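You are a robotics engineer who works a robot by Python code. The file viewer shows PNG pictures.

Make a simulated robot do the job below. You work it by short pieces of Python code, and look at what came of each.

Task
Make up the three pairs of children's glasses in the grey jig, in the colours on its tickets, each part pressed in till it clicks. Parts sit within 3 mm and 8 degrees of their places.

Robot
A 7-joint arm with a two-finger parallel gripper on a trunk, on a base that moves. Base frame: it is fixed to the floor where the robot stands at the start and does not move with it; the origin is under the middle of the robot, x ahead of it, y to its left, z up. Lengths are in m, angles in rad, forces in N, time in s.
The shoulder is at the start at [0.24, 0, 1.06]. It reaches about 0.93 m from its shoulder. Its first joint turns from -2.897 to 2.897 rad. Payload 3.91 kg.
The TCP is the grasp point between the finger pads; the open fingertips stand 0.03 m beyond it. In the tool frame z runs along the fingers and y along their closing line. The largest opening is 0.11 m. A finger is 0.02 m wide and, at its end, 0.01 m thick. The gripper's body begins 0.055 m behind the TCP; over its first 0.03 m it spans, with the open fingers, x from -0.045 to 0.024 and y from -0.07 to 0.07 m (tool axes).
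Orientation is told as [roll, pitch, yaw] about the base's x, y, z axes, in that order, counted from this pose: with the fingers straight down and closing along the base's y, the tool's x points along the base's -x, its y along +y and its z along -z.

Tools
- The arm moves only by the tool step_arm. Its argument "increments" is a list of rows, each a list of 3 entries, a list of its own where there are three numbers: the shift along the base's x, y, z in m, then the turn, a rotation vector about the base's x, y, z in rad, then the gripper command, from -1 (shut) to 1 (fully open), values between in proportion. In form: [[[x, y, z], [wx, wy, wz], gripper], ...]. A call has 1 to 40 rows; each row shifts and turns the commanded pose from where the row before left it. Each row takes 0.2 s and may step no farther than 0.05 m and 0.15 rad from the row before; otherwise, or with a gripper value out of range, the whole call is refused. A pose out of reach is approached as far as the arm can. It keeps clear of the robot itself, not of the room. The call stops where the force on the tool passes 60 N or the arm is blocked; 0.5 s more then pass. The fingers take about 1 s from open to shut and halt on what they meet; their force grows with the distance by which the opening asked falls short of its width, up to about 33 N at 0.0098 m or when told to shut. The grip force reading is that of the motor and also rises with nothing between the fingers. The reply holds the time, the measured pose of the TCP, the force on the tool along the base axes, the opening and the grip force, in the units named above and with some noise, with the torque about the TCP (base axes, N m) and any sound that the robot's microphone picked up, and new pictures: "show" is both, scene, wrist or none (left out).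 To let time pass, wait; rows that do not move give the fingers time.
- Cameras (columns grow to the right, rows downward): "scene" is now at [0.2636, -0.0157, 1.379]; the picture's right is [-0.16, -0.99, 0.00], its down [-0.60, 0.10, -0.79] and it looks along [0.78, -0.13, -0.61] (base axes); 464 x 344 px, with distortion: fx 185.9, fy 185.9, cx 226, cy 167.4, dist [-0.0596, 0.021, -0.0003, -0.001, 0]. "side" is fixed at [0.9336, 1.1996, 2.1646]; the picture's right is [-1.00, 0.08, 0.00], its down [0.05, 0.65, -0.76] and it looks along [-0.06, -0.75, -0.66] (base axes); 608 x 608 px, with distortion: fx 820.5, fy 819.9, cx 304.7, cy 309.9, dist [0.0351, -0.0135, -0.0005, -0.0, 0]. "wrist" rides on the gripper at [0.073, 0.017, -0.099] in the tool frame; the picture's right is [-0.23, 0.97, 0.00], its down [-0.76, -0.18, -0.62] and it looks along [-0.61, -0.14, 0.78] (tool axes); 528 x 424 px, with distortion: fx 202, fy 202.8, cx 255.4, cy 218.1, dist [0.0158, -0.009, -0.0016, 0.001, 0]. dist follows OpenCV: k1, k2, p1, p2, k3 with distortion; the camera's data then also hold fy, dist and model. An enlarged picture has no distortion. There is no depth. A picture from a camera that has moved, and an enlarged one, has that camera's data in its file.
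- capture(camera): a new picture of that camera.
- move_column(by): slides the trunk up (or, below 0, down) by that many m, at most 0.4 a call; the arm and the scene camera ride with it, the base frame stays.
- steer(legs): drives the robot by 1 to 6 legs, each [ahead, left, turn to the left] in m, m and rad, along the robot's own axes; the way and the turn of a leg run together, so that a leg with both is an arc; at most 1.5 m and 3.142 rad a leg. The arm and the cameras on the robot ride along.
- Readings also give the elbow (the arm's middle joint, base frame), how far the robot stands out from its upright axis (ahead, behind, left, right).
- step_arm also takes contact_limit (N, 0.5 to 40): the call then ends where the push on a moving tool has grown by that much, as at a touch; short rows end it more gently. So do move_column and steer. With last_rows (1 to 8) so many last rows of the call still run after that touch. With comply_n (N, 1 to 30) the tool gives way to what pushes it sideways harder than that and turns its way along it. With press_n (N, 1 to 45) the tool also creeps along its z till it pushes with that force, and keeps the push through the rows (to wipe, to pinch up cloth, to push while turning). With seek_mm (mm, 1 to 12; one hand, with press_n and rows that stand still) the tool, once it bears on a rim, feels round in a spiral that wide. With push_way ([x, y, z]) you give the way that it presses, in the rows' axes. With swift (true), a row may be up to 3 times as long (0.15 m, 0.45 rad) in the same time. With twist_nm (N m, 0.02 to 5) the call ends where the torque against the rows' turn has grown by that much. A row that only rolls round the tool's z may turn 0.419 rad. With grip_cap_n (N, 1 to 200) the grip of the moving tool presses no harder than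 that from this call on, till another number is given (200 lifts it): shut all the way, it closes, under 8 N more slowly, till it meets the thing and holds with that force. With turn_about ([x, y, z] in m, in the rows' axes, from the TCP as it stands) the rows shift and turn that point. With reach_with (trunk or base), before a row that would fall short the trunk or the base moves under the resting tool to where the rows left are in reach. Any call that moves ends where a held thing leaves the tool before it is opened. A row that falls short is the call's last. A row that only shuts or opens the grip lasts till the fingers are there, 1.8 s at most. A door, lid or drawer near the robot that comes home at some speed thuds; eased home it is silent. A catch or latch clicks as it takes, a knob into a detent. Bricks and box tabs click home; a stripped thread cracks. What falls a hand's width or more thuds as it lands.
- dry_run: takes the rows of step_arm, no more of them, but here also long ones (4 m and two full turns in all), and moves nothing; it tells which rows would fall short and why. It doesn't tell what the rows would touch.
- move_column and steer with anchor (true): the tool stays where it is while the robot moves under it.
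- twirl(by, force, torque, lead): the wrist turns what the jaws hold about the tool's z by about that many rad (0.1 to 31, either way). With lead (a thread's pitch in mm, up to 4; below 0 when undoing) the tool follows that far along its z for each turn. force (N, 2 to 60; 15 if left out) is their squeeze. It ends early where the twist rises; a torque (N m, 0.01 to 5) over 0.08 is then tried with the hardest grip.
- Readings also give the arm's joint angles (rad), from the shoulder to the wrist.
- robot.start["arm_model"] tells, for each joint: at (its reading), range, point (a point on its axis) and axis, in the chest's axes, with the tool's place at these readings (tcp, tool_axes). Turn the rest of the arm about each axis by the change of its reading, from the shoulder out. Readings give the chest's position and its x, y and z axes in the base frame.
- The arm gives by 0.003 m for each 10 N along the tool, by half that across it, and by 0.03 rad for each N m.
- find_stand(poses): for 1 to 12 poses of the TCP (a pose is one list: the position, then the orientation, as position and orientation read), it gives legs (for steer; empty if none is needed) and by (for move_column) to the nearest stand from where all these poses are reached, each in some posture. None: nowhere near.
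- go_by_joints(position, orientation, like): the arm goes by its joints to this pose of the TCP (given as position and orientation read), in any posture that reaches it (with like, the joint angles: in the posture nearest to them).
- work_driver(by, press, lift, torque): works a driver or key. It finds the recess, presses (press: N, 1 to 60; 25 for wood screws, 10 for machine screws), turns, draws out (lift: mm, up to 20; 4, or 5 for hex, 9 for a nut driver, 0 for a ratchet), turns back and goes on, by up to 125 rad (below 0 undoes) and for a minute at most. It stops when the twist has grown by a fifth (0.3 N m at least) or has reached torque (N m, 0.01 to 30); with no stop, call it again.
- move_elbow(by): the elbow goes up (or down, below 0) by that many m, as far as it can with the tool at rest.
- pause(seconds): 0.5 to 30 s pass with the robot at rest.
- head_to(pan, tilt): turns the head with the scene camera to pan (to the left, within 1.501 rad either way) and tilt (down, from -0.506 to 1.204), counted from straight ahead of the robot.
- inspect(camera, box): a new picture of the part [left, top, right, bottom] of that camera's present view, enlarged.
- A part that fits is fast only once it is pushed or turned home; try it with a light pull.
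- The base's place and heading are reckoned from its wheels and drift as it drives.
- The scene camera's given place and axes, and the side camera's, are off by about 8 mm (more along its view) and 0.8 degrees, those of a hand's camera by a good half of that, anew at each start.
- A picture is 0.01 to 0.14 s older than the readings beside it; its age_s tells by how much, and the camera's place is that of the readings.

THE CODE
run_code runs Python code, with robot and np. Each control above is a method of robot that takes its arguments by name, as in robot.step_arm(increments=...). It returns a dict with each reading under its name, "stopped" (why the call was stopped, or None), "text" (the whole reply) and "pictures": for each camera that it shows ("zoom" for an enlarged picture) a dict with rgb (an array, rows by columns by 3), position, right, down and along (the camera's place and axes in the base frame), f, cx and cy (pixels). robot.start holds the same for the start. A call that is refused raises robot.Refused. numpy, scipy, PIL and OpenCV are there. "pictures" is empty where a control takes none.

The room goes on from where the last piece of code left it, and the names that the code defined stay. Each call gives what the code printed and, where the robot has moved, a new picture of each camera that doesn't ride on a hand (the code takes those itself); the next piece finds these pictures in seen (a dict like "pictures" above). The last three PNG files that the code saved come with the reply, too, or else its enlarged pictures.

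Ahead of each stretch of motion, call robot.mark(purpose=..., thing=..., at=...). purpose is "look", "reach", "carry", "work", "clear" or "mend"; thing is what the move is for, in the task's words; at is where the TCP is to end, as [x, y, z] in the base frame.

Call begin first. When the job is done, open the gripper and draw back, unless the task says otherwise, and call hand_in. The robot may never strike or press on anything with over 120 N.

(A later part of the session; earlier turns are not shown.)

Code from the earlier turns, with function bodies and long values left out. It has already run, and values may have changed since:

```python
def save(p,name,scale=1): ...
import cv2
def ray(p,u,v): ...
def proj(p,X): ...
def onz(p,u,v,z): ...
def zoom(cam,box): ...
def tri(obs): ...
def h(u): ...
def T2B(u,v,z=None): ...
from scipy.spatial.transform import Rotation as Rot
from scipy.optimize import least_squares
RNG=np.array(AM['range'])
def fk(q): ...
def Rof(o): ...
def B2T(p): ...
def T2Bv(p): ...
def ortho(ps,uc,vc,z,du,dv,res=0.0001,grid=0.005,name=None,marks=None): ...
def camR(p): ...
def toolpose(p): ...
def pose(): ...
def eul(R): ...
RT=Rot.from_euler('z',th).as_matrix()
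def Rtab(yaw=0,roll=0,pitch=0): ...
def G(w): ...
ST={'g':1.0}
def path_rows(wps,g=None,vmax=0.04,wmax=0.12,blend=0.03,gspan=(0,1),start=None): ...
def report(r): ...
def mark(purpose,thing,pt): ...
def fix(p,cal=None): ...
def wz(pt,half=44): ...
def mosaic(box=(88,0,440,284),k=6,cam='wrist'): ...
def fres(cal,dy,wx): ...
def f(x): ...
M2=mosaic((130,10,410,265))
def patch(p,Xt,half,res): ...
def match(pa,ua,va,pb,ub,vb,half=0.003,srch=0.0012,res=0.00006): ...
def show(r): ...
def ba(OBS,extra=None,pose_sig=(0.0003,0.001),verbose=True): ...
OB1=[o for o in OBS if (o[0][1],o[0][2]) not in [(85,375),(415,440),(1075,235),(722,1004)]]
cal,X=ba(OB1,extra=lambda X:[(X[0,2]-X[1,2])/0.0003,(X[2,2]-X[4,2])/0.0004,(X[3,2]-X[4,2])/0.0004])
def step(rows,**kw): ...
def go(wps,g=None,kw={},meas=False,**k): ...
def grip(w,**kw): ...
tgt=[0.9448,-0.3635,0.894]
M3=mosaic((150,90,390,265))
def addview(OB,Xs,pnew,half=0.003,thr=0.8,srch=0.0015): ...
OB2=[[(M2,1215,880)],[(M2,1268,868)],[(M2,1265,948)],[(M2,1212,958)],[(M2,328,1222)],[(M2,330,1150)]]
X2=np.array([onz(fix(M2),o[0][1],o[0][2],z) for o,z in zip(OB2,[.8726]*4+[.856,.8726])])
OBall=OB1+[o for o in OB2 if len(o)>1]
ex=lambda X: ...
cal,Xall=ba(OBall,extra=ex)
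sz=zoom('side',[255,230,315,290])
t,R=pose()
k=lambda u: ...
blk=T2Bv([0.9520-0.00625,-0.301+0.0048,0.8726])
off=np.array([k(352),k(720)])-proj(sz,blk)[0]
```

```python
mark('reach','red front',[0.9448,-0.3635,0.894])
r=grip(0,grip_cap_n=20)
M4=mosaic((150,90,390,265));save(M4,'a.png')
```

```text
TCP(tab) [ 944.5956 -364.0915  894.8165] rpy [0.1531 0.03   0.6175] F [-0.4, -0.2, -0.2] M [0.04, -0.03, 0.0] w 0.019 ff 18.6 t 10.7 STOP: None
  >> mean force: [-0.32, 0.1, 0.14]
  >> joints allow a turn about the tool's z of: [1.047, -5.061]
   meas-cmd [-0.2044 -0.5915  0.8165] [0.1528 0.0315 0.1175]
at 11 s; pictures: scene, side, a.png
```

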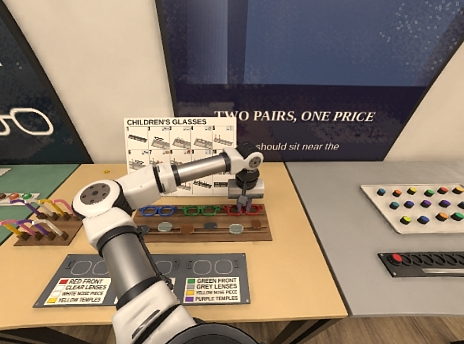

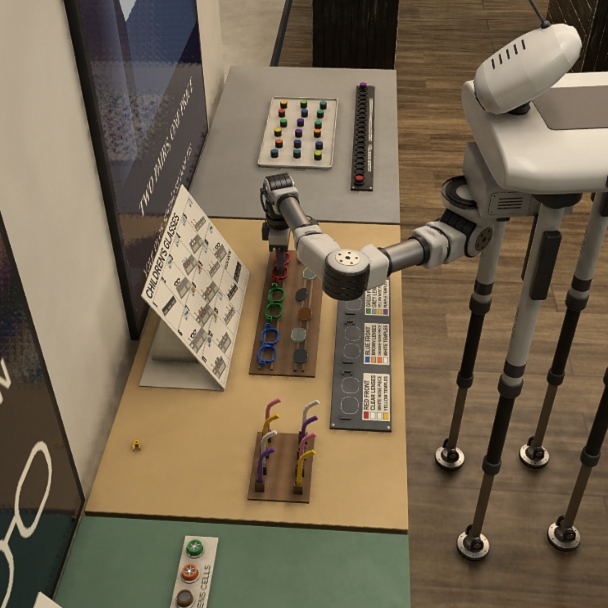

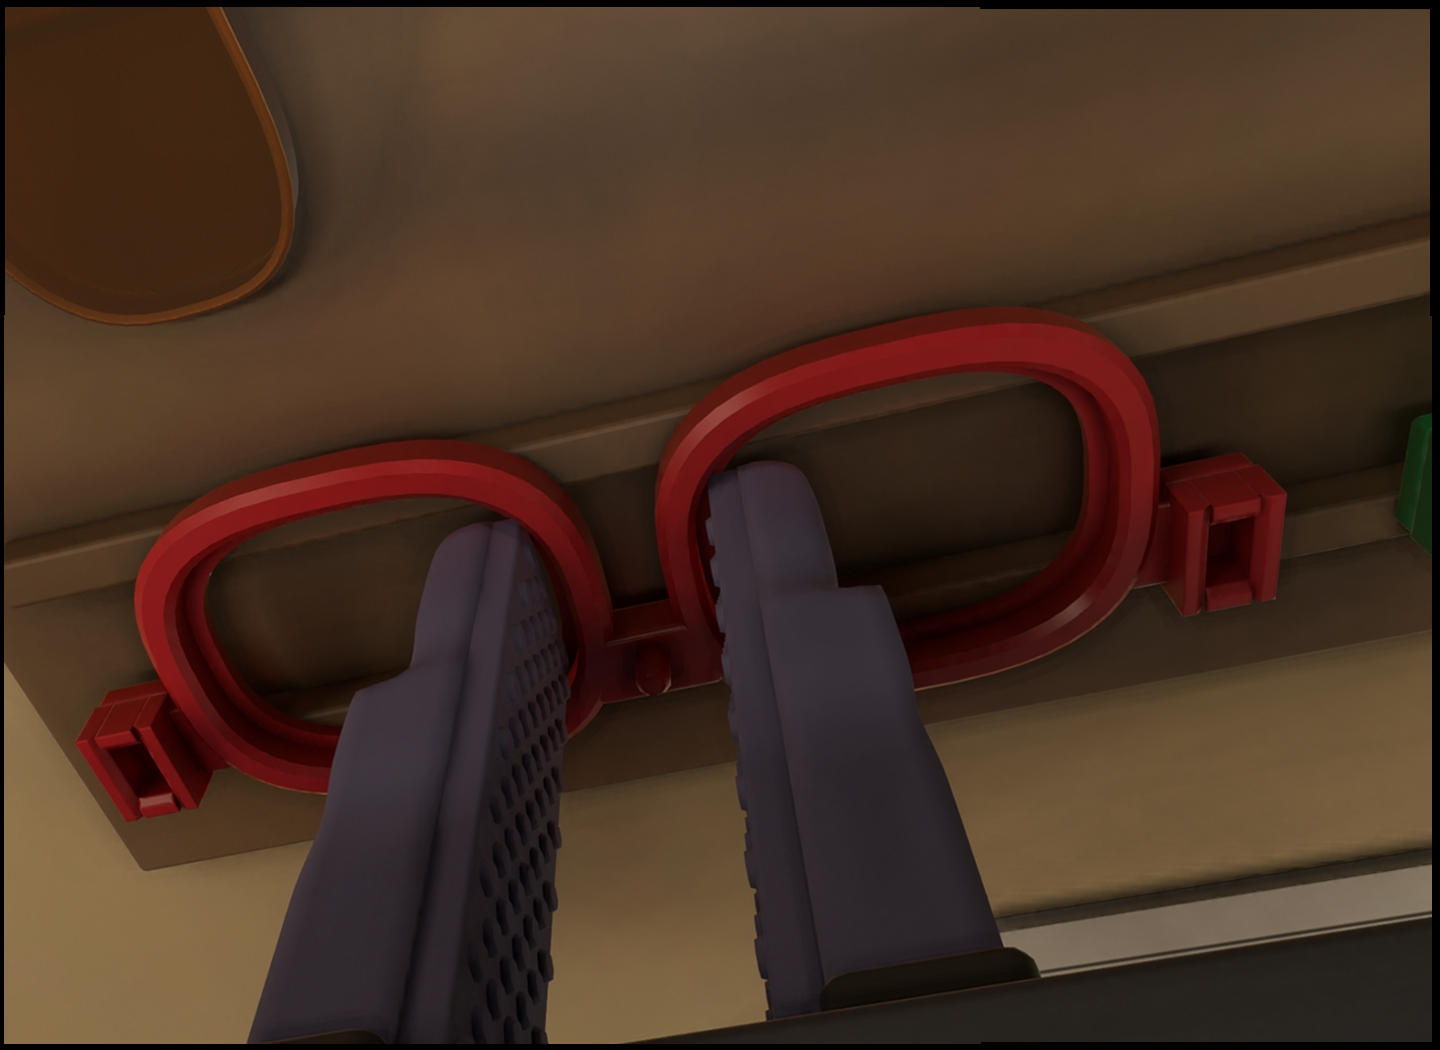

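```python
def chest():
    r=ST['r'];return np.array(r['chest position']),np.array(r['chest axes']).T
def ik(pt,R,qinit,ez=None,ch=None,lim=True):
    c,CA=ch or chest();p=CA.T@(T2Bv(pt)-c);Rl=CA.T@R
    def f(q):
        a,B,pts=fk(q);o=list((a-p)*1000)+list(Rot.from_matrix(B@Rl.T).as_rotvec()*300)+list((q-qinit)*0.02)
        if ez is not None:o.append((pts[3][2]+c[2]-ez)*100)
        return o
    s=least_squares(f,np.clip(qinit,RNG[:,0]+1e-3,RNG[:,1]-1e-3),bounds=(RNG[:,0],RNG[:,1]) if lim else (-9,9));pts=fk(s.x)[2]
    return s.x,np.linalg.norm(s.fun[:6]),B2T(c+CA@pts[3])
qn=np.array(ST['r']['joint angles'])
print('shoulder',B2T(chest()[0]+[0.1,0,0]))
for ez in (1.04,1.08,1.12,1.2):
    print(ez,*ik([0.75,0.078,0.89],Rtab(0.005),qn+[-1,0,0,0,0,0,1],ez,lim=False))
rows=path_rows([(T2Bv([0.9448,-0.3635,0.95]),None),(T2Bv([0.75,0.078,0.95]),Rtab(0.005)),(T2Bv([0.75,0.078,0.89]),None)],start=ST['cmd'])
print(robot.dry_run(increments=rows)['text'],len(rows))
```

```text
shoulder [ 0.5011 -0.2844  1.0595]
1.04 [-1.8184  1.5031  1.4331  2.0276  1.571   1.7241  3.0854] 3.781394594250211e-07 [0.3928 0.061  1.04  ]
1.08 [-1.8303  1.6215  1.5074  2.0276  1.4972  1.6052  3.0898] 3.6920639025780257e-07 [0.389  0.0597 1.08  ]
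1.12 [-1.8335  1.7407  1.5814  2.0276  1.4225  1.4868  3.103 ] 5.141166706329187e-07 [0.3898 0.0552 1.12  ]
1.2 [-1.8097  1.9886  1.7442  2.0276  1.2545  1.2444  3.1613] 1.0860969502682253e-06 [0.4063 0.036  1.2   ]
would fall short: row 15 (row 15: joint 6, 7 at its end (1 is at the shoulder); short by 0.028 m and 0.017 rad; another posture of the arm reaches the last pose; with reach_with the robot looks for a place from which the rows are in reach) 17
at 11 s; pictures: scene, side
```

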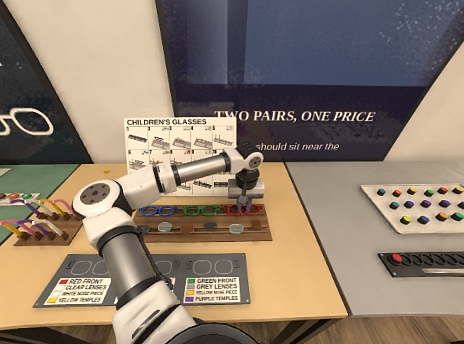

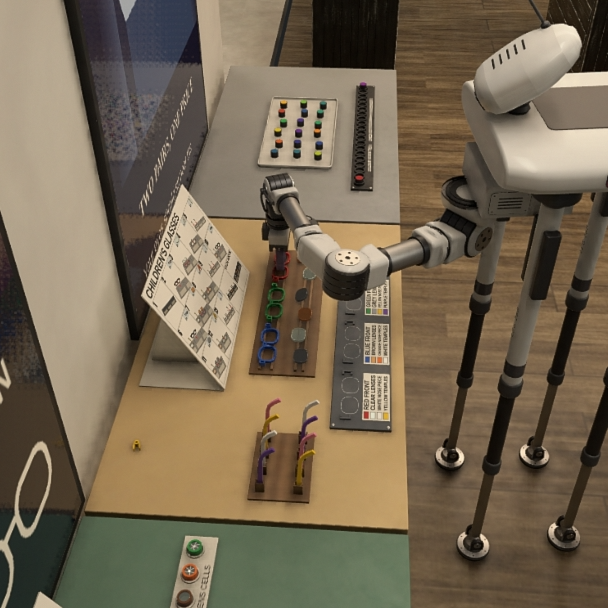

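```python
for su,sv in [(0.02,0.06),(0.03,0.08),(0.03,0.10),(0.04,0.12)]:
    s_=np.array([su,sv,0]);n_=np.array([0.75,0.078,0.89])-s_
    q,e,el=ik(n_,Rtab(0.005),qn+[-1,0,0,0,0,0,1],1.1,lim=False)
    rows=path_rows([(T2Bv([0.9448,-0.3635,0.95]),None),(T2Bv(n_+[0,0,0.06]),Rtab(0.005)),(T2Bv(n_),None)],start=ST['cmd'])
    print(su,sv,q,el,'white',np.hypot(1.18-0.501-su,-0.44+0.284-sv),robot.dry_run(increments=rows)['text'])
c2=zoom('scene',[215,160,295,245]);save(c2,'a.png',2)
```

```text
0.02 0.06 [-1.8893  1.6785  1.5193  2.2297  1.4541  1.5454  2.9482] [0.3697 0.051  1.1   ] white 0.6934962148418692 every row is in reach
0.03 0.08 [-1.9135  1.6775  1.5097  2.3     1.4505  1.5451  2.9017] [0.3617 0.0477 1.1   ] white 0.6905772947324578 every row is in reach
0.03 0.1 [-1.9025  1.6768  1.5025  2.3489  1.4474  1.5448  2.8415] [0.3653 0.0492 1.1   ] white 0.6976653925772726 every row is in reach
0.04 0.12 [-1.9206  1.6758  1.492   2.4161  1.4422  1.5443  2.792 ] [0.3593 0.0467 1.1   ] white 0.6960581872228786 every row is in reach
at 11 s; pictures: scene, side, a.png
```

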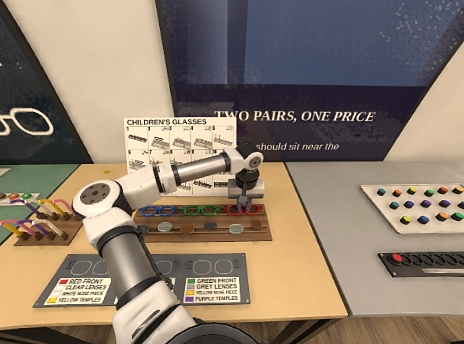

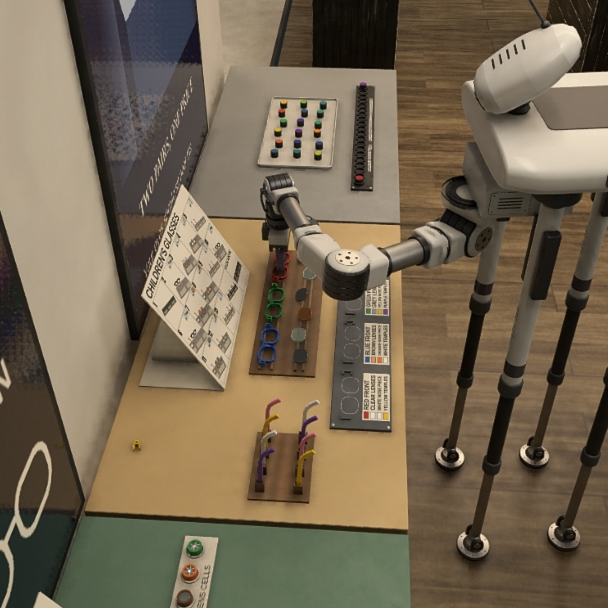

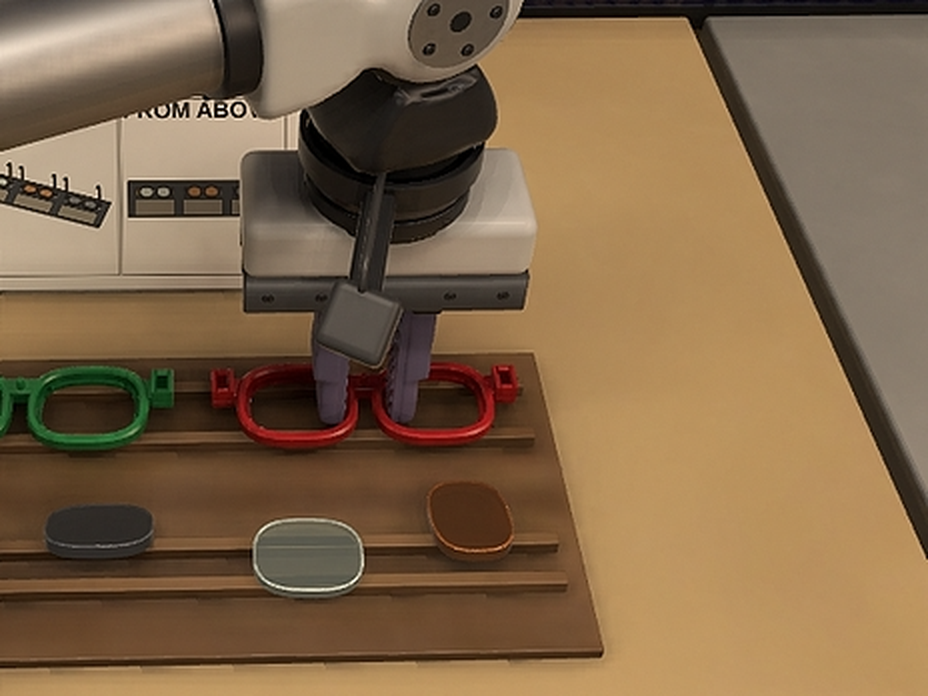

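```python
def steer(du,dv,dth=0):
    d=T2Bv([du,dv,0]);hd=ST['r']['robot x, y, heading'][2];c,s=np.cos(hd),np.sin(hd)
    p0,R0_=pose();r=robot.steer(legs=[[c*d[0]+s*d[1],-s*d[0]+c*d[1],dth]]);ST['r']=r;p1,R1=pose()
    p,R=ST['cmd'];dR=R1@R0_.T;ST['cmd']=(p1+dR@(p-p0),dR@R);report(r);print(r['robot x, y, heading']);return r
mark('carry','red front',[0.75,0.078,0.925])
go([([0.9448,-0.3635,0.93],None),([0.90,-0.33,0.95],None)],vmax=0.03,blend=0.015)
steer(0.025,0.08)
r=go([([0.78,0.04,0.95],None),([0.75,0.078,0.925],Rtab(0.008))]);print(r['joint angles'],r['elbow'])
M5=mosaic((130,10,410,265));save(M5,'a.png')
```

```text
TCP(tab) [ 900.3256 -331.5494  949.9393] rpy [0.1033 0.0236 0.6002] F [0.9, 0.3, -0.9] M [-0.02, 0.01, 0.0] w 0.0193 ff 18.8 t 12.3 STOP: None
  >> joints allow a turn about the tool's z of: [1.047, -5.061]
   meas-cmd [ 0.3256 -1.5494 -0.0607] [0.1031 0.0246 0.1002]
TCP(tab) [ 925.1269 -248.5386  950.5672] rpy [ 0.1313 -0.0048  0.5345] F [-0.1, -0.2, 0.4] M [0.04, -0.03, -0.01] w 0.0193 ff 18.0 t 13.8 STOP: None
[0.2517, -0.2778, 0.01]
TCP(tab) [752.0746  76.8377 924.5486] rpy [0.1319 0.0096 0.6531] F [0.0, -0.5, 0.4] M [0.01, 0.01, 0.01] w 0.0193 ff 18.2 t 16.6 STOP: None
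  >> joints allow a turn about the tool's z of: [0.175, -4.538]
   meas-cmd [ 2.0746 -1.1623 -0.4514] [0.1318 0.0109 0.1947]
[-1.859, 1.552, 1.353, 2.279, 1.442, 1.749, 2.855] [0.4185, 0.0809, 1.0611]
at 17 s; pictures: scene, side, a.png
```

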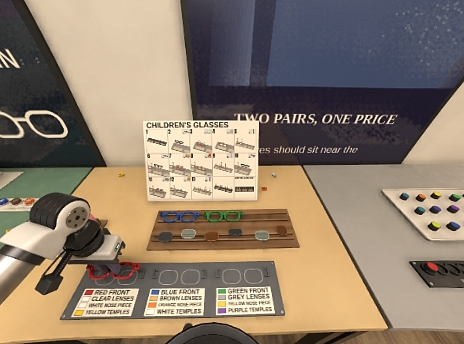

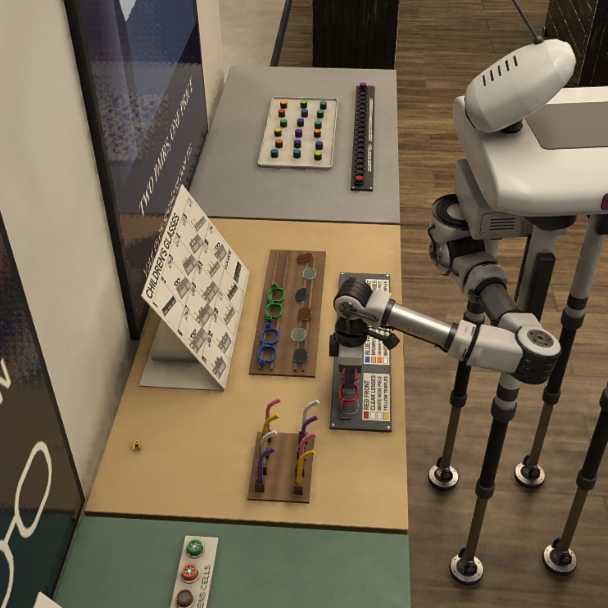

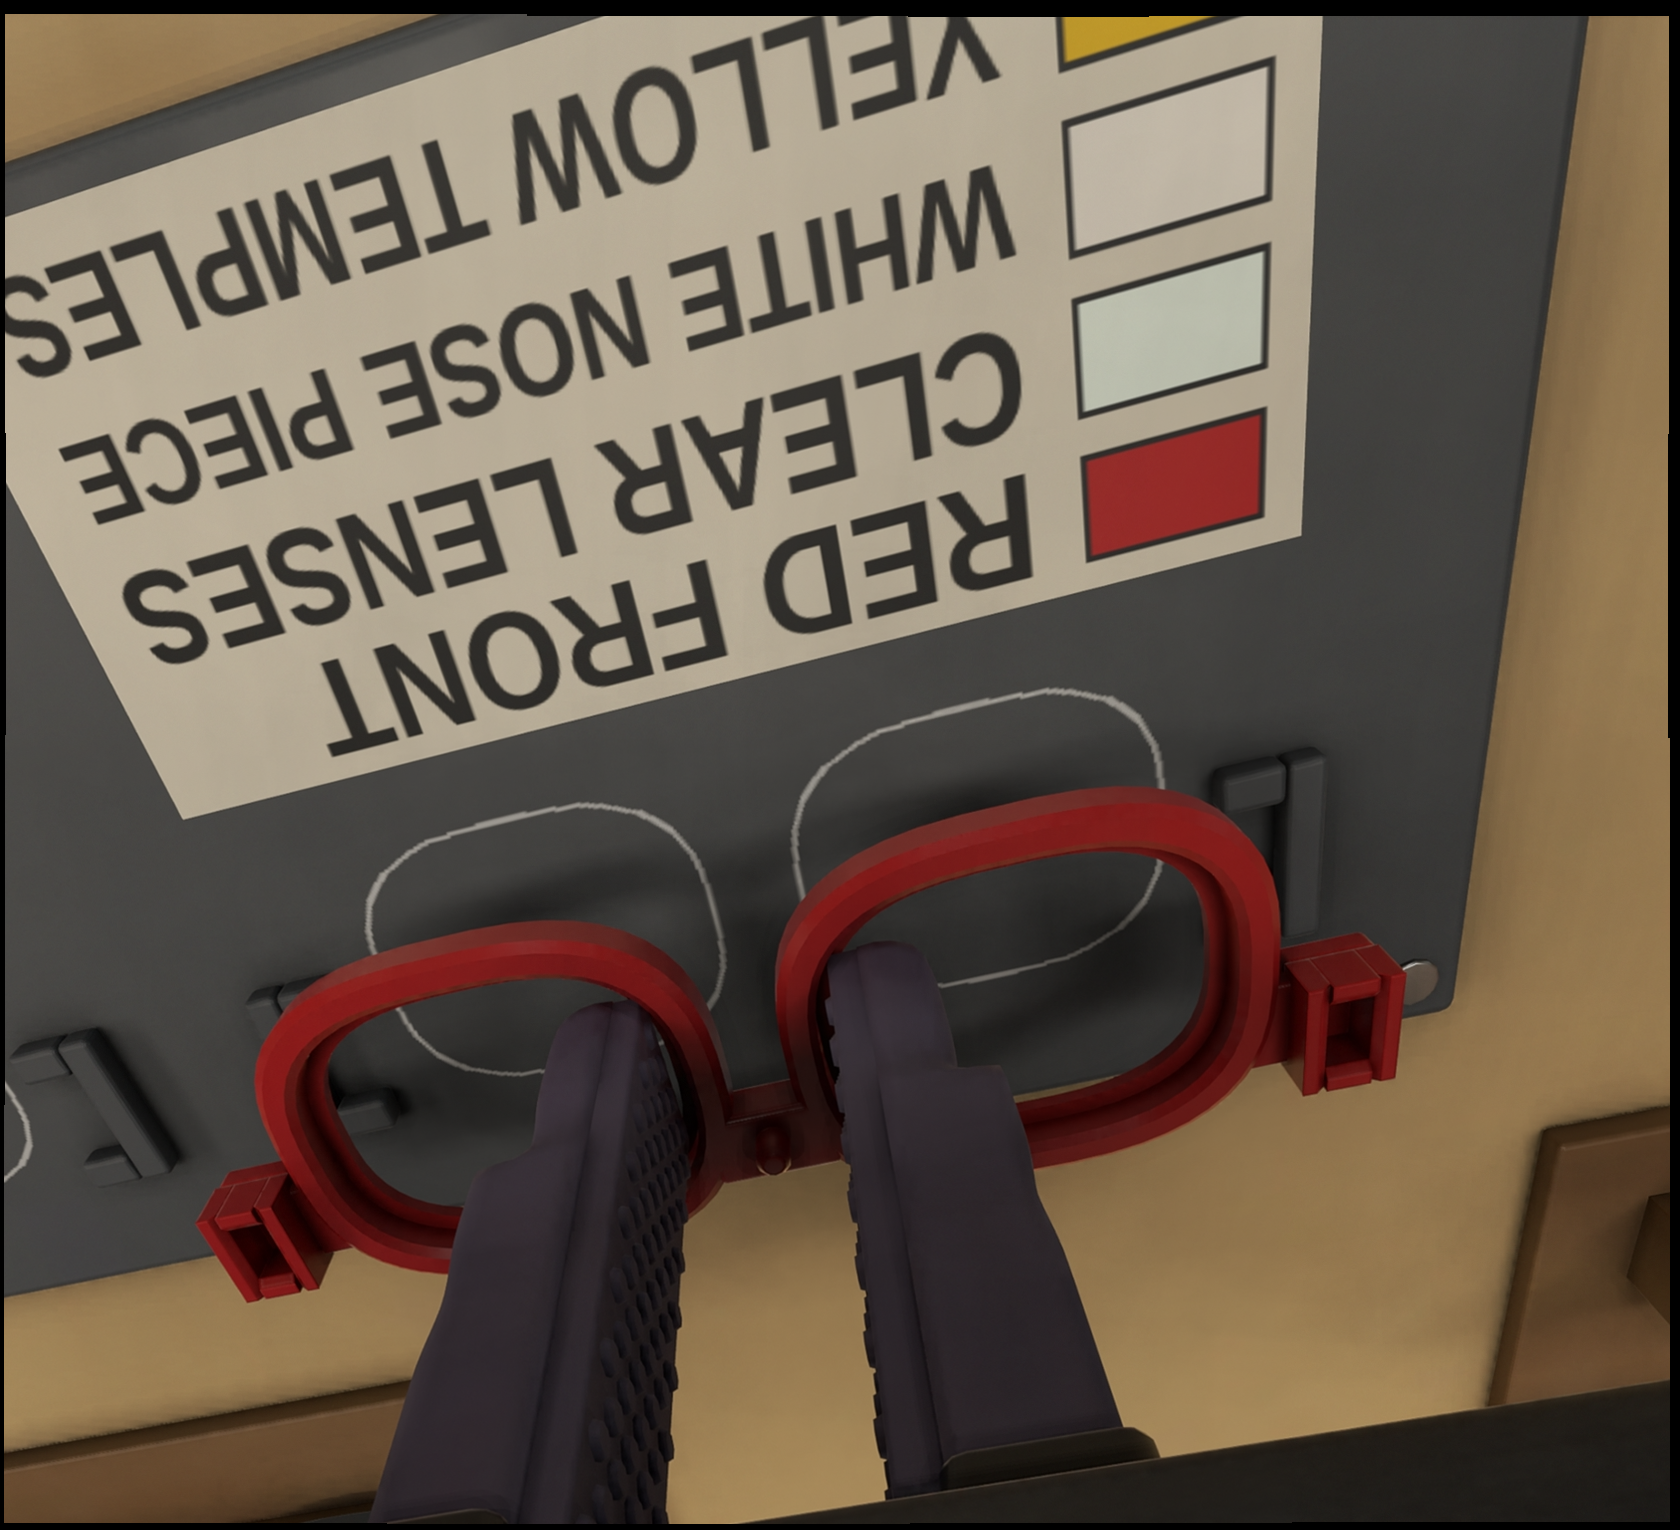

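```python
q5=fix(M5)
ortho(q5,0.745,0.078,0.856,0.07,0.17,res=0.0001,name='a.png');
t5,R5=q5['tool'];t4,R4=fix(M4)['tool']
zb=0.8724-t4[2]+t5[2];print(zb)
ortho(q5,0.755,0.078,zb,0.05,0.15,res=0.00009,name='b.png');
```

```text
0.9021321522352898
at 17 s; pictures: a.png, b.png
```

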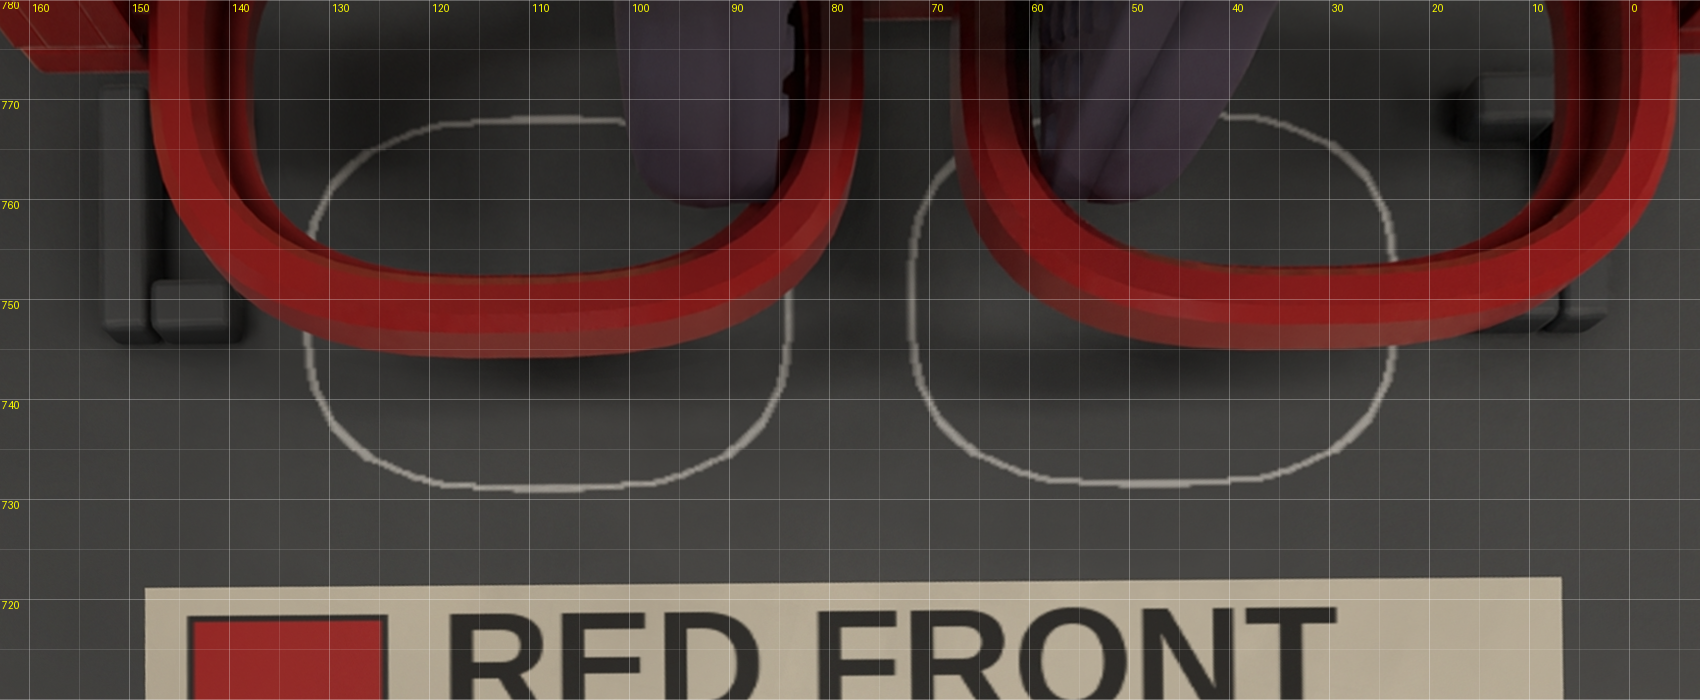

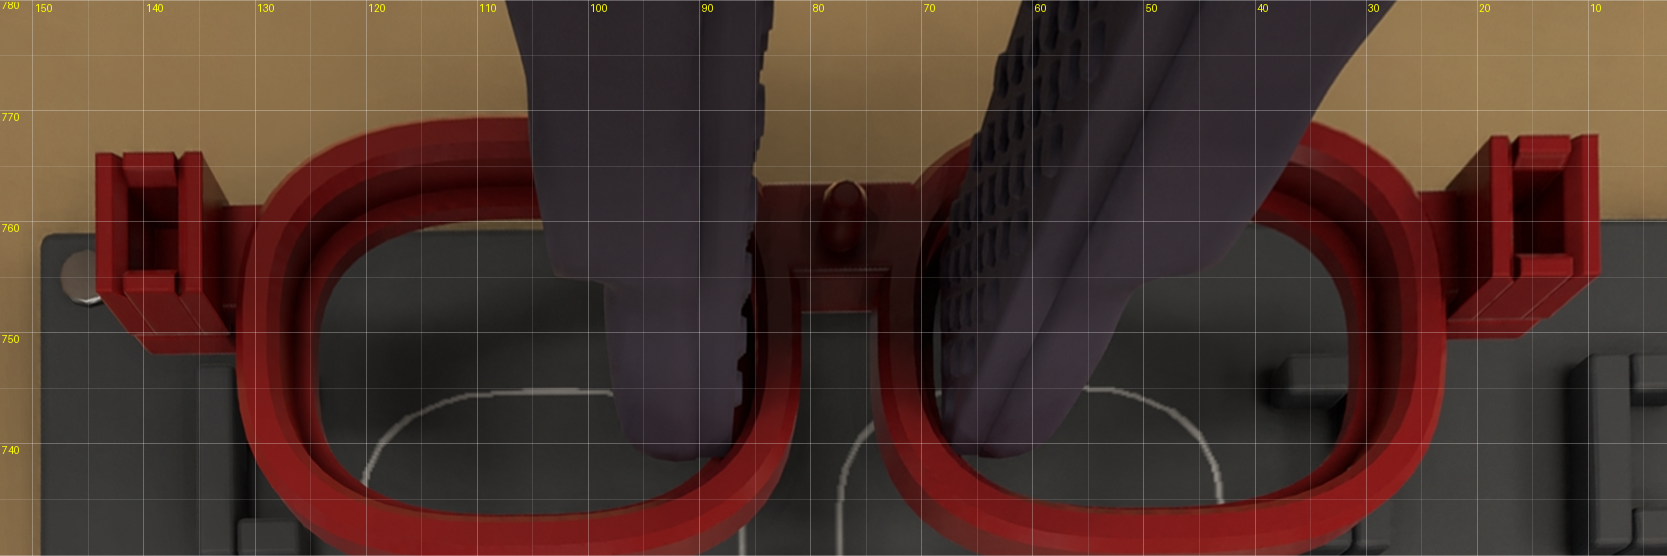

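```python
def rel(d,dyaw=0,g=None,kw={},via=None,**k):
    """move by d (table axes, m) from the commanded pose"""
    p,R=ST['cmd'];p=B2T(p);Q=Rot.from_euler('z',np.radians(dyaw)).as_matrix()@R
    return go(([(p+via,Q)] if via is not None else [])+[(p+d,Q)],g,kw,**k)
mark('carry','red front',[0.749,0.078,0.8905])
r=rel([-0.0029,0.0012,0.898-0.9245],-0.2,vmax=0.015)
M6=mosaic((150,70,400,245));save(M6,'a.png')
q6=fix(M6);ortho(q6,0.75,0.078,0.859,0.07,0.17,res=0.0001,name='b.png');
```

```text
TCP(tab) [747.8527  77.7349 898.5887] rpy [0.1744 0.0469 0.6661] F [0.2, 1.1, -0.7] M [0.02, -0.01, 0.01] w 0.0193 ff 18.3 t 17.6 STOP: None
  >> joints allow a turn about the tool's z of: [0.0, -5.934]
   meas-cmd [ 0.7527 -1.4651  0.0887] [0.174  0.0483 0.4077]
at 18 s; pictures: scene, side, a.png, b.png
```

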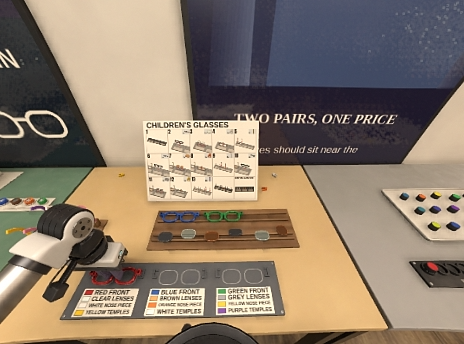

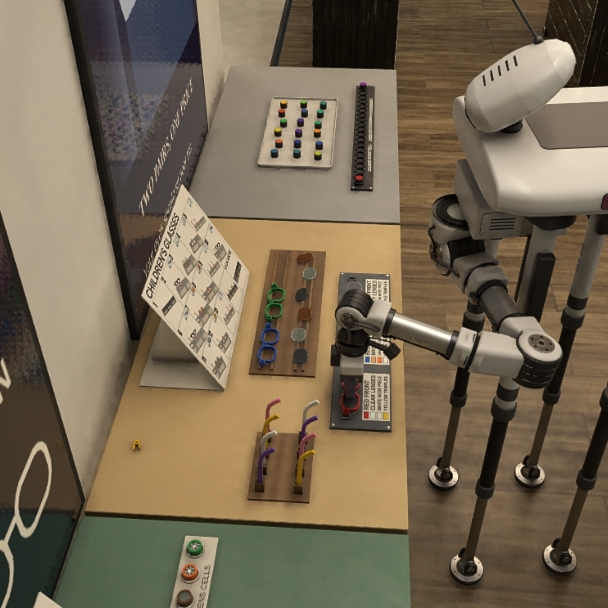

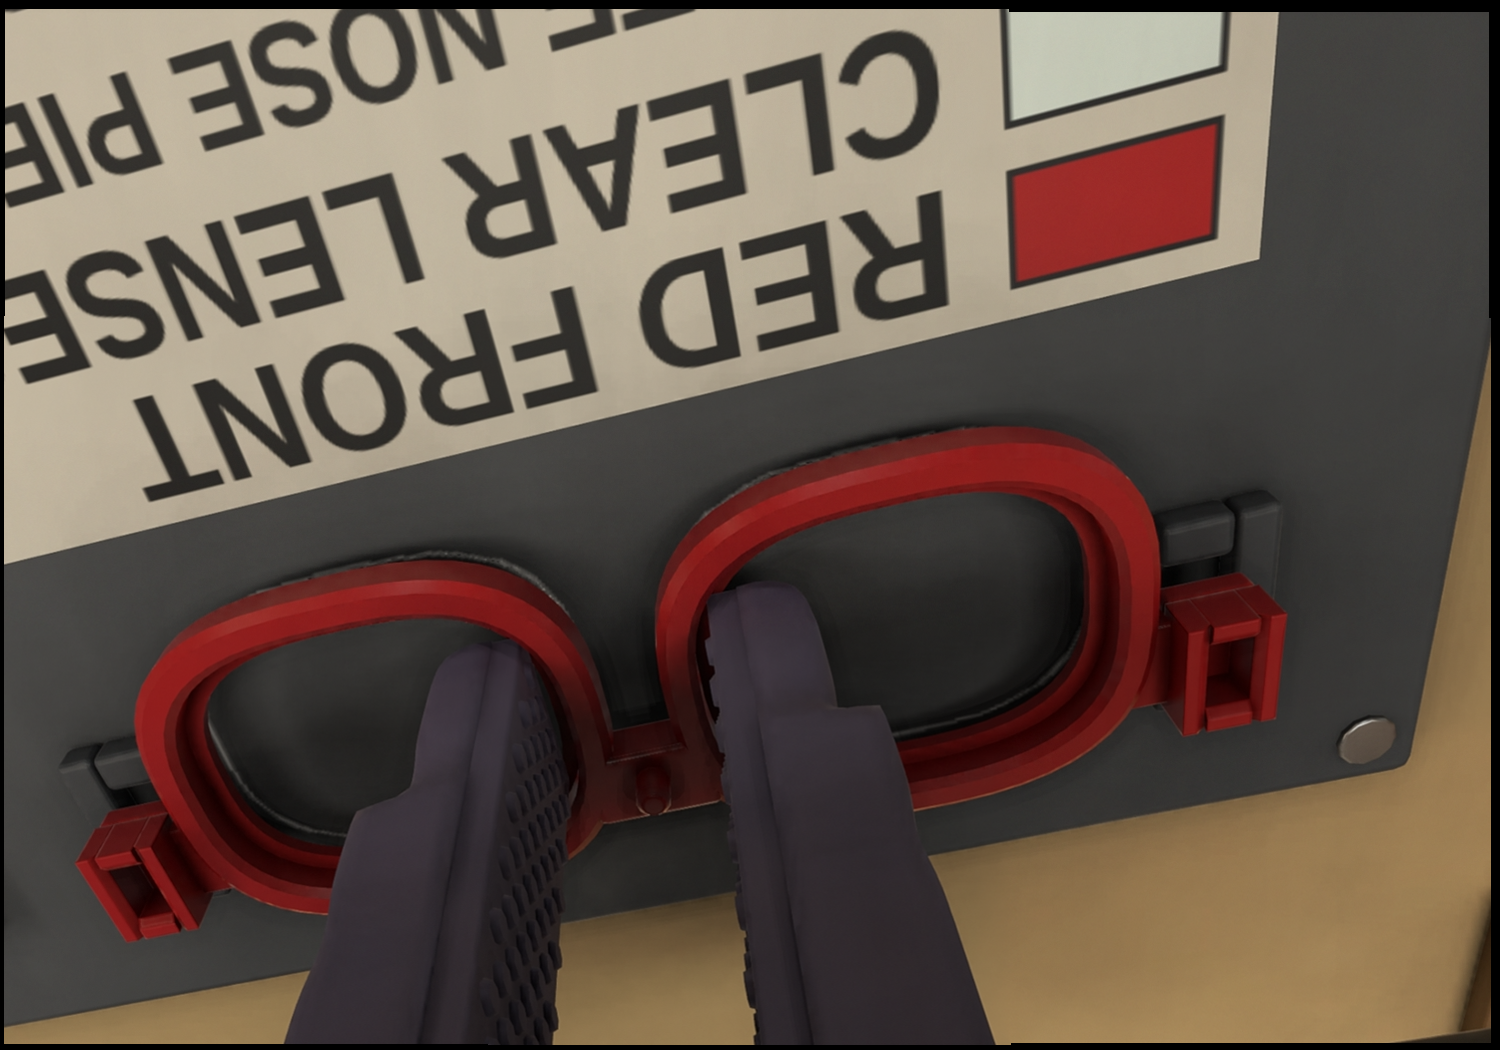

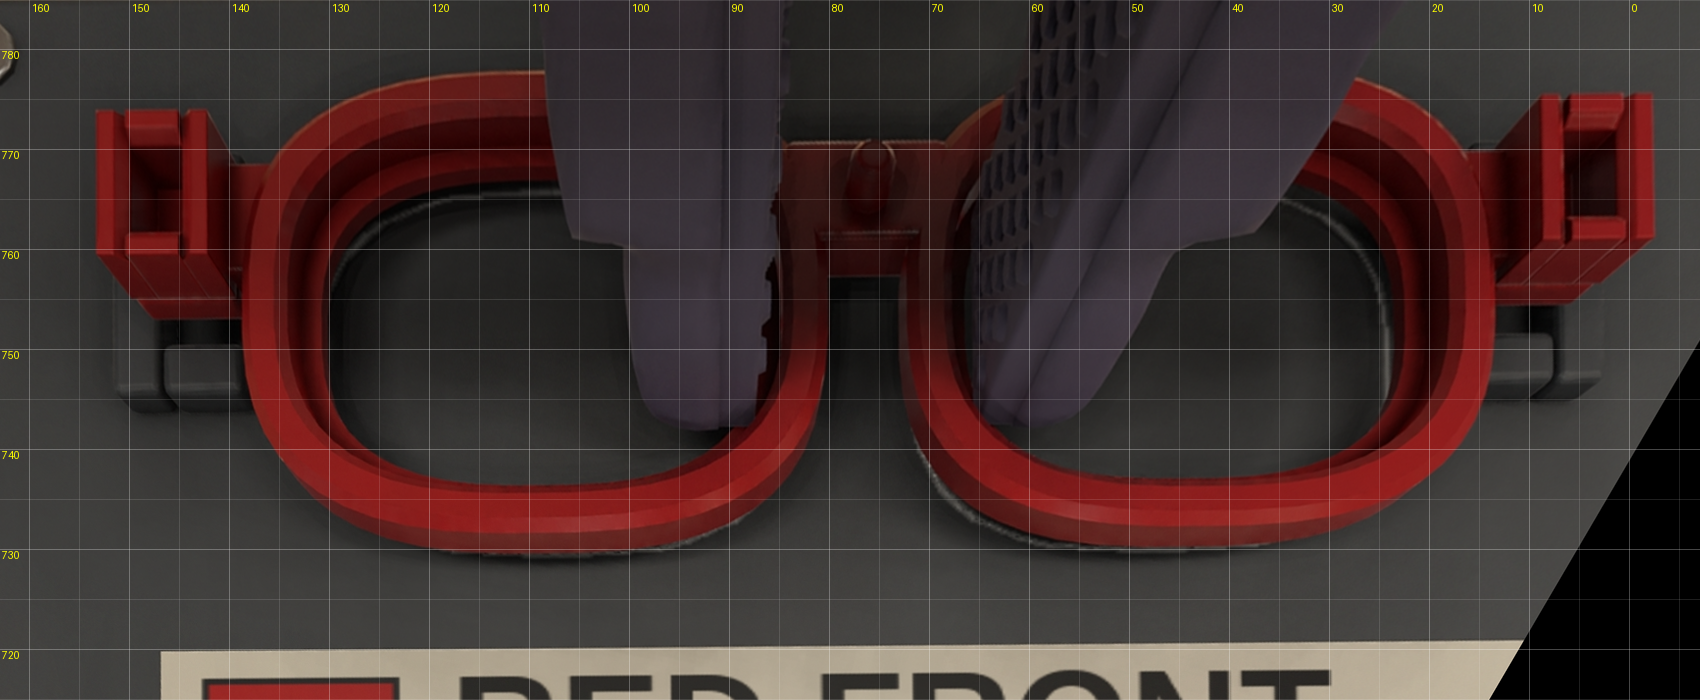

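```python
print(ST['r']['joint angles'])
def plane_matches(pa,pb,uc,vc,z,du,dv,half=0.003,srch=0.002,n=40,res=0.0001,thr=0.9):
    qa,qb=[fix(p) if p.get('cam','wrist')=='wrist' else p for p in (pa,pb)]
    A=cv2.cvtColor(ortho(qa,uc,vc,z,du,dv,res),cv2.COLOR_RGB2GRAY);B=cv2.cvtColor(ortho(qb,uc,vc,z,du,dv,res),cv2.COLOR_RGB2GRAY)
    a,s_=int(half/res),int(srch/res);mask=cv2.erode(((A>0)&(B>0)).astype(np.uint8),np.ones((2*(a+s_)+9,)*2,np.uint8),borderValue=0)
    cs=cv2.goodFeaturesToTrack(A,n,0.1,60,mask=mask,blockSize=21);out=[]
    for x,y in ([] if cs is None else cs.reshape(-1,2).astype(int)):
        c=cv2.matchTemplate(B[y-a-s_:y+a+s_+1,x-a-s_:x+a+s_+1],A[y-a:y+a+1,x-a:x+a+1],cv2.TM_CCOEFF_NORMED);i,j=np.unravel_index(c.argmax(),c.shape)
        if c.max()<thr or min(i,j)==0 or max(i,j)==c.shape[0]-1: continue
        di=(c[i-1,j]-c[i+1,j])/(2*(c[i-1,j]-2*c[i,j]+c[i+1,j]));dj=(c[i,j-1]-c[i,j+1])/(2*(c[i,j-1]-2*c[i,j]+c[i,j+1]))
        P=lambda x,y:T2Bv([uc+du/2-(y+.5)*res,vc+dv/2-(x+.5)*res,z])
        out.append([(pa,*proj(qa,P(x,y))[0]),(pb,*proj(qb,P(x+j+dj-s_,y+i+di-s_))[0])])
    return out
OT=plane_matches(M5,M6,0.70,0.078,0.859,0.06,0.16,n=25);print(len(OT))
Xs=np.array([B2T(tri([(fix(p),u,v) for p,u,v in o])[0]) for o in OT]);print(Xs.mean(0)*1000,Xs[:,2].std()*1000)
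n1=len(OBall)
cal,XX=ba(OBall+OT,extra=lambda X:list(ex(X))+list((X[n1+1:,2]-X[n1:,2].mean())/0.0001));print(B2T(XX)[:n1+2]*1000)
```

```text
[-1.878, 1.52, 1.415, 2.297, 1.508, 1.721, 2.868]
25
[704.6467  75.5268 854.2284] 6.2620008477480535
cal [-8.3896 -1.5673  7.1503 -1.4466 13.6815  4.0049  0.697  -0.3038] 
 sd [0.55   0.485  0.5464 2.9424 3.9635 1.9186 0.1707 0.0875]
[[ 0.1866 -0.3255  0.2537 -0.0568 -0.2892 -0.3173]
 [-0.2154 -0.0527 -0.1507 -0.1851  0.5296  0.1388]
 [ 0.0246  0.4102 -0.0885  0.1618 -0.0168  0.0892]
 [-0.3491 -0.2025  0.0253 -0.1093  0.2406  0.2063]
 [ 0.3491  0.2025 -0.0253  0.0504 -0.1531 -0.1926]]
rms 0.11080681027403147 0.5919779266734708
[[ 928.7334 -436.4984  861.427 ]
 [ 934.0197 -436.6411  861.4516]
 [ 957.6896 -270.5146  872.5103]
 [ 957.6937 -277.9273  872.5148]
 [ 947.7754 -429.6406  872.5328]
 [1023.7166 -342.3213  854.2434]
 [1026.7526 -253.6672  860.7264]
 [ 955.1414 -364.0039  870.9615]
 [ 951.4282 -359.1085  867.576 ]
 [ 947.0007 -304.0095  872.0669]
 [ 947.1219 -297.5279  871.7466]
 [ 957.5716 -297.8932  872.3759]
 [ 957.5965 -304.4474  872.0131]
 [ 981.1781 -445.1827  854.4423]
 [ 958.244  -428.5897  872.5003]
 [ 702.6765  124.0784  859.071 ]
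 [ 708.6857   48.1659  859.0623]]
at 18 s; pictures: none, as the robot has not moved
```

```python
mark('work','red front',[0.7485,0.0775,0.889])
p=B2T(ST['cmd'][0])
rows=[[T2Bv([0.00065,-0.0003,-0.002]).tolist(),[0,0,np.radians(-0.2)],-1]]+[[[0,0,-0.002],[0,0,0],-1]]*6
r=step(rows,contact_limit=12);print(r['text'])
M7=mosaic((150,70,400,245));save(M7,'a.png')
```

```text
TCP(tab) [748.8683  78.8156 890.1023] rpy [0.1552 0.0406 0.1393] F [0.0, -0.3, 0.4] M [0.04, 0.03, 0.02] w 0.0193 ff 18.3 t 19.6 STOP: stopped in row 7: the force on the tool changed by as much as was asked; the commanded pose now lies on the row's line, as far along as the tool got
  >> joints allow a turn about the tool's z of: [0.0, -5.934]
  >> stopped in row 7: the force on the tool changed by as much as was asked; the commanded pose now lies on the row's line, as far along as the tool got
   meas-cmd [0. 0. 0.] [0. 0. 0.]
t: 19.6
position: [0.7515, -0.0298, 0.8897]
orientation: [0.002, 0.001, -0.143]
wrist_force: [0.0, -0.3, 0.4]
moment: [0.04, 0.03, 0.02]
grip_width: 0.0193
finger_force: 18.3
joint angles: [-1.88, 1.511, 1.438, 2.297, 1.529, 1.71, 2.878]
elbow: [0.4103, 0.0768, 1.0428]
joints allow a turn about the tool's z of: [0.0, -5.934]
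trunk travel left (down, up): [-0.576, 0.107]
robot x, y, heading: [0.2519, -0.2774, 0.01]
stands out: [0.552, 0.34, 0.416, 0.34]
chest position: [0.3909, -0.2757, 1.0615]
chest axes: [[1.0, 0.0095, 0.0001], [-0.0095, 1.0, 0.0], [-0.0001, 0.0, 1.0]]
head pan, tilt: [-0.166, 0.656]
stopped in row 7: the force on the tool changed by as much as was asked; the commanded pose now lies on the row's line, as far along as the tool got
at 20 s; pictures: scene, side, a.png
```

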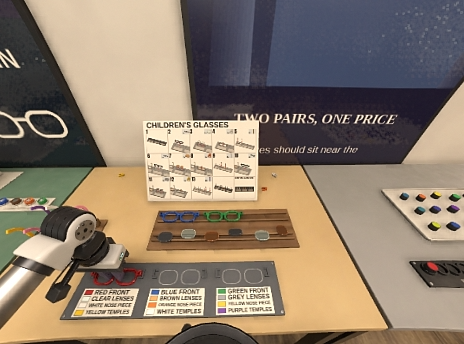

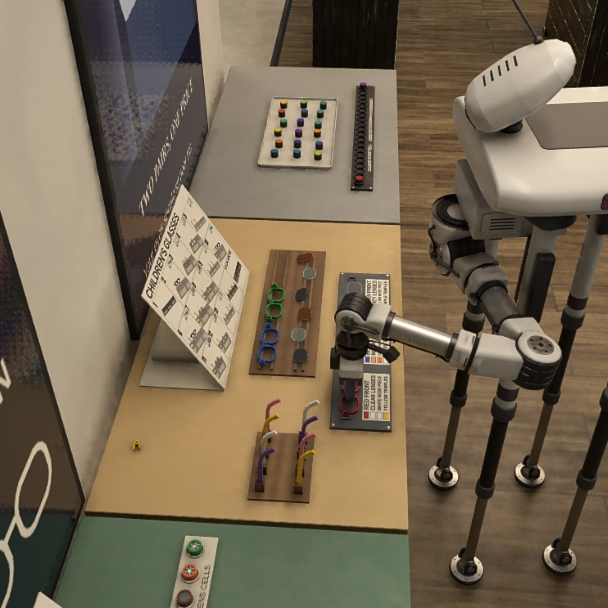

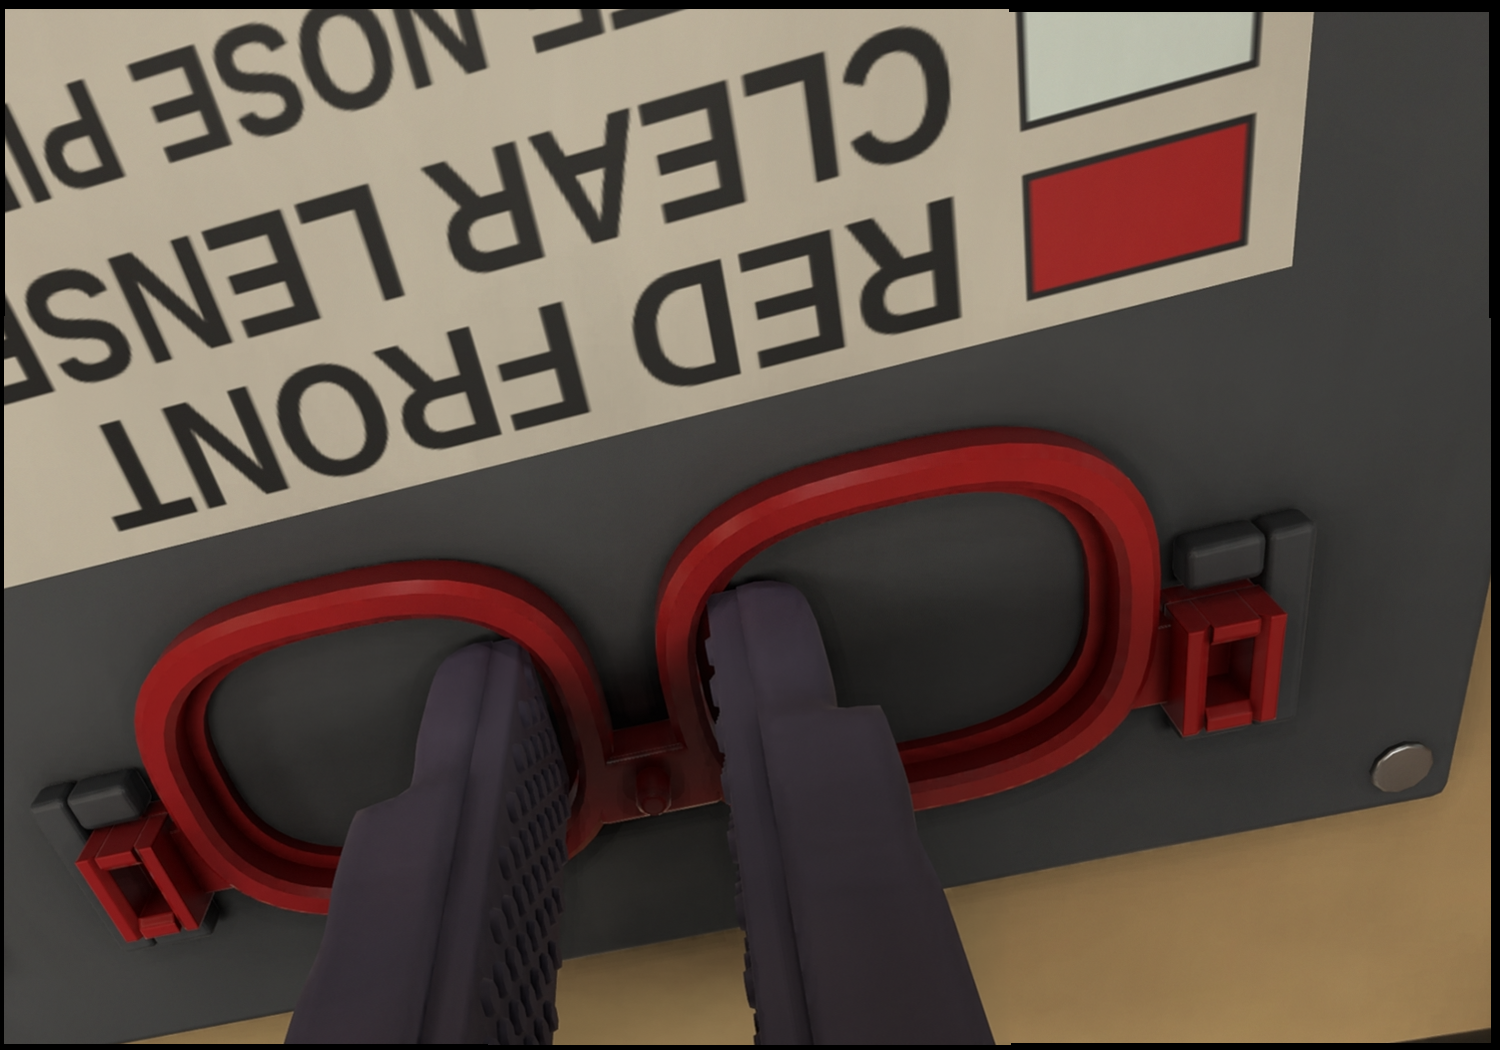

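```python
mark('work','red front',[0.7485,0.0785,0.889])
r=step([[[0,0,0],[0,0,0],-1]]*3,press_n=22);print(r.keys())
M8=mosaic((150,70,400,245));q8=fix(M8)
ortho(q8,0.755,0.078,0.8632,0.04,0.17,res=0.0001,name='b.png');save(M8,'a.png')
```

```text
TCP(tab) [748.7639  78.4531 889.0247] rpy [ 0.4994 -0.0549  0.1316] F [1.8, 2.2, 20.4] M [0.03, 0.09, 0.01] w 0.0193 ff 18.2 t 20.4 STOP: None
  >> mean force: [1.3, 1.67, 15.69]
  >> joints allow a turn about the tool's z of: [0.0, -5.934]
   meas-cmd [0. 0. 0.] [0. 0. 0.]
dict_keys(['stopped', 'text', 't', 'position', 'orientation', 'wrist_force', 'mean force', 'moment', 'grip_width', 'finger_force', 'joint angles', 'elbow', "joints allow a turn about the tool's z of", 'trunk travel left (down, up)', 'robot x, y, heading', 'stands out', 'chest position', 'chest axes', 'head pan, tilt', 'pictures'])
at 20 s; pictures: scene, side, b.png, a.png
```

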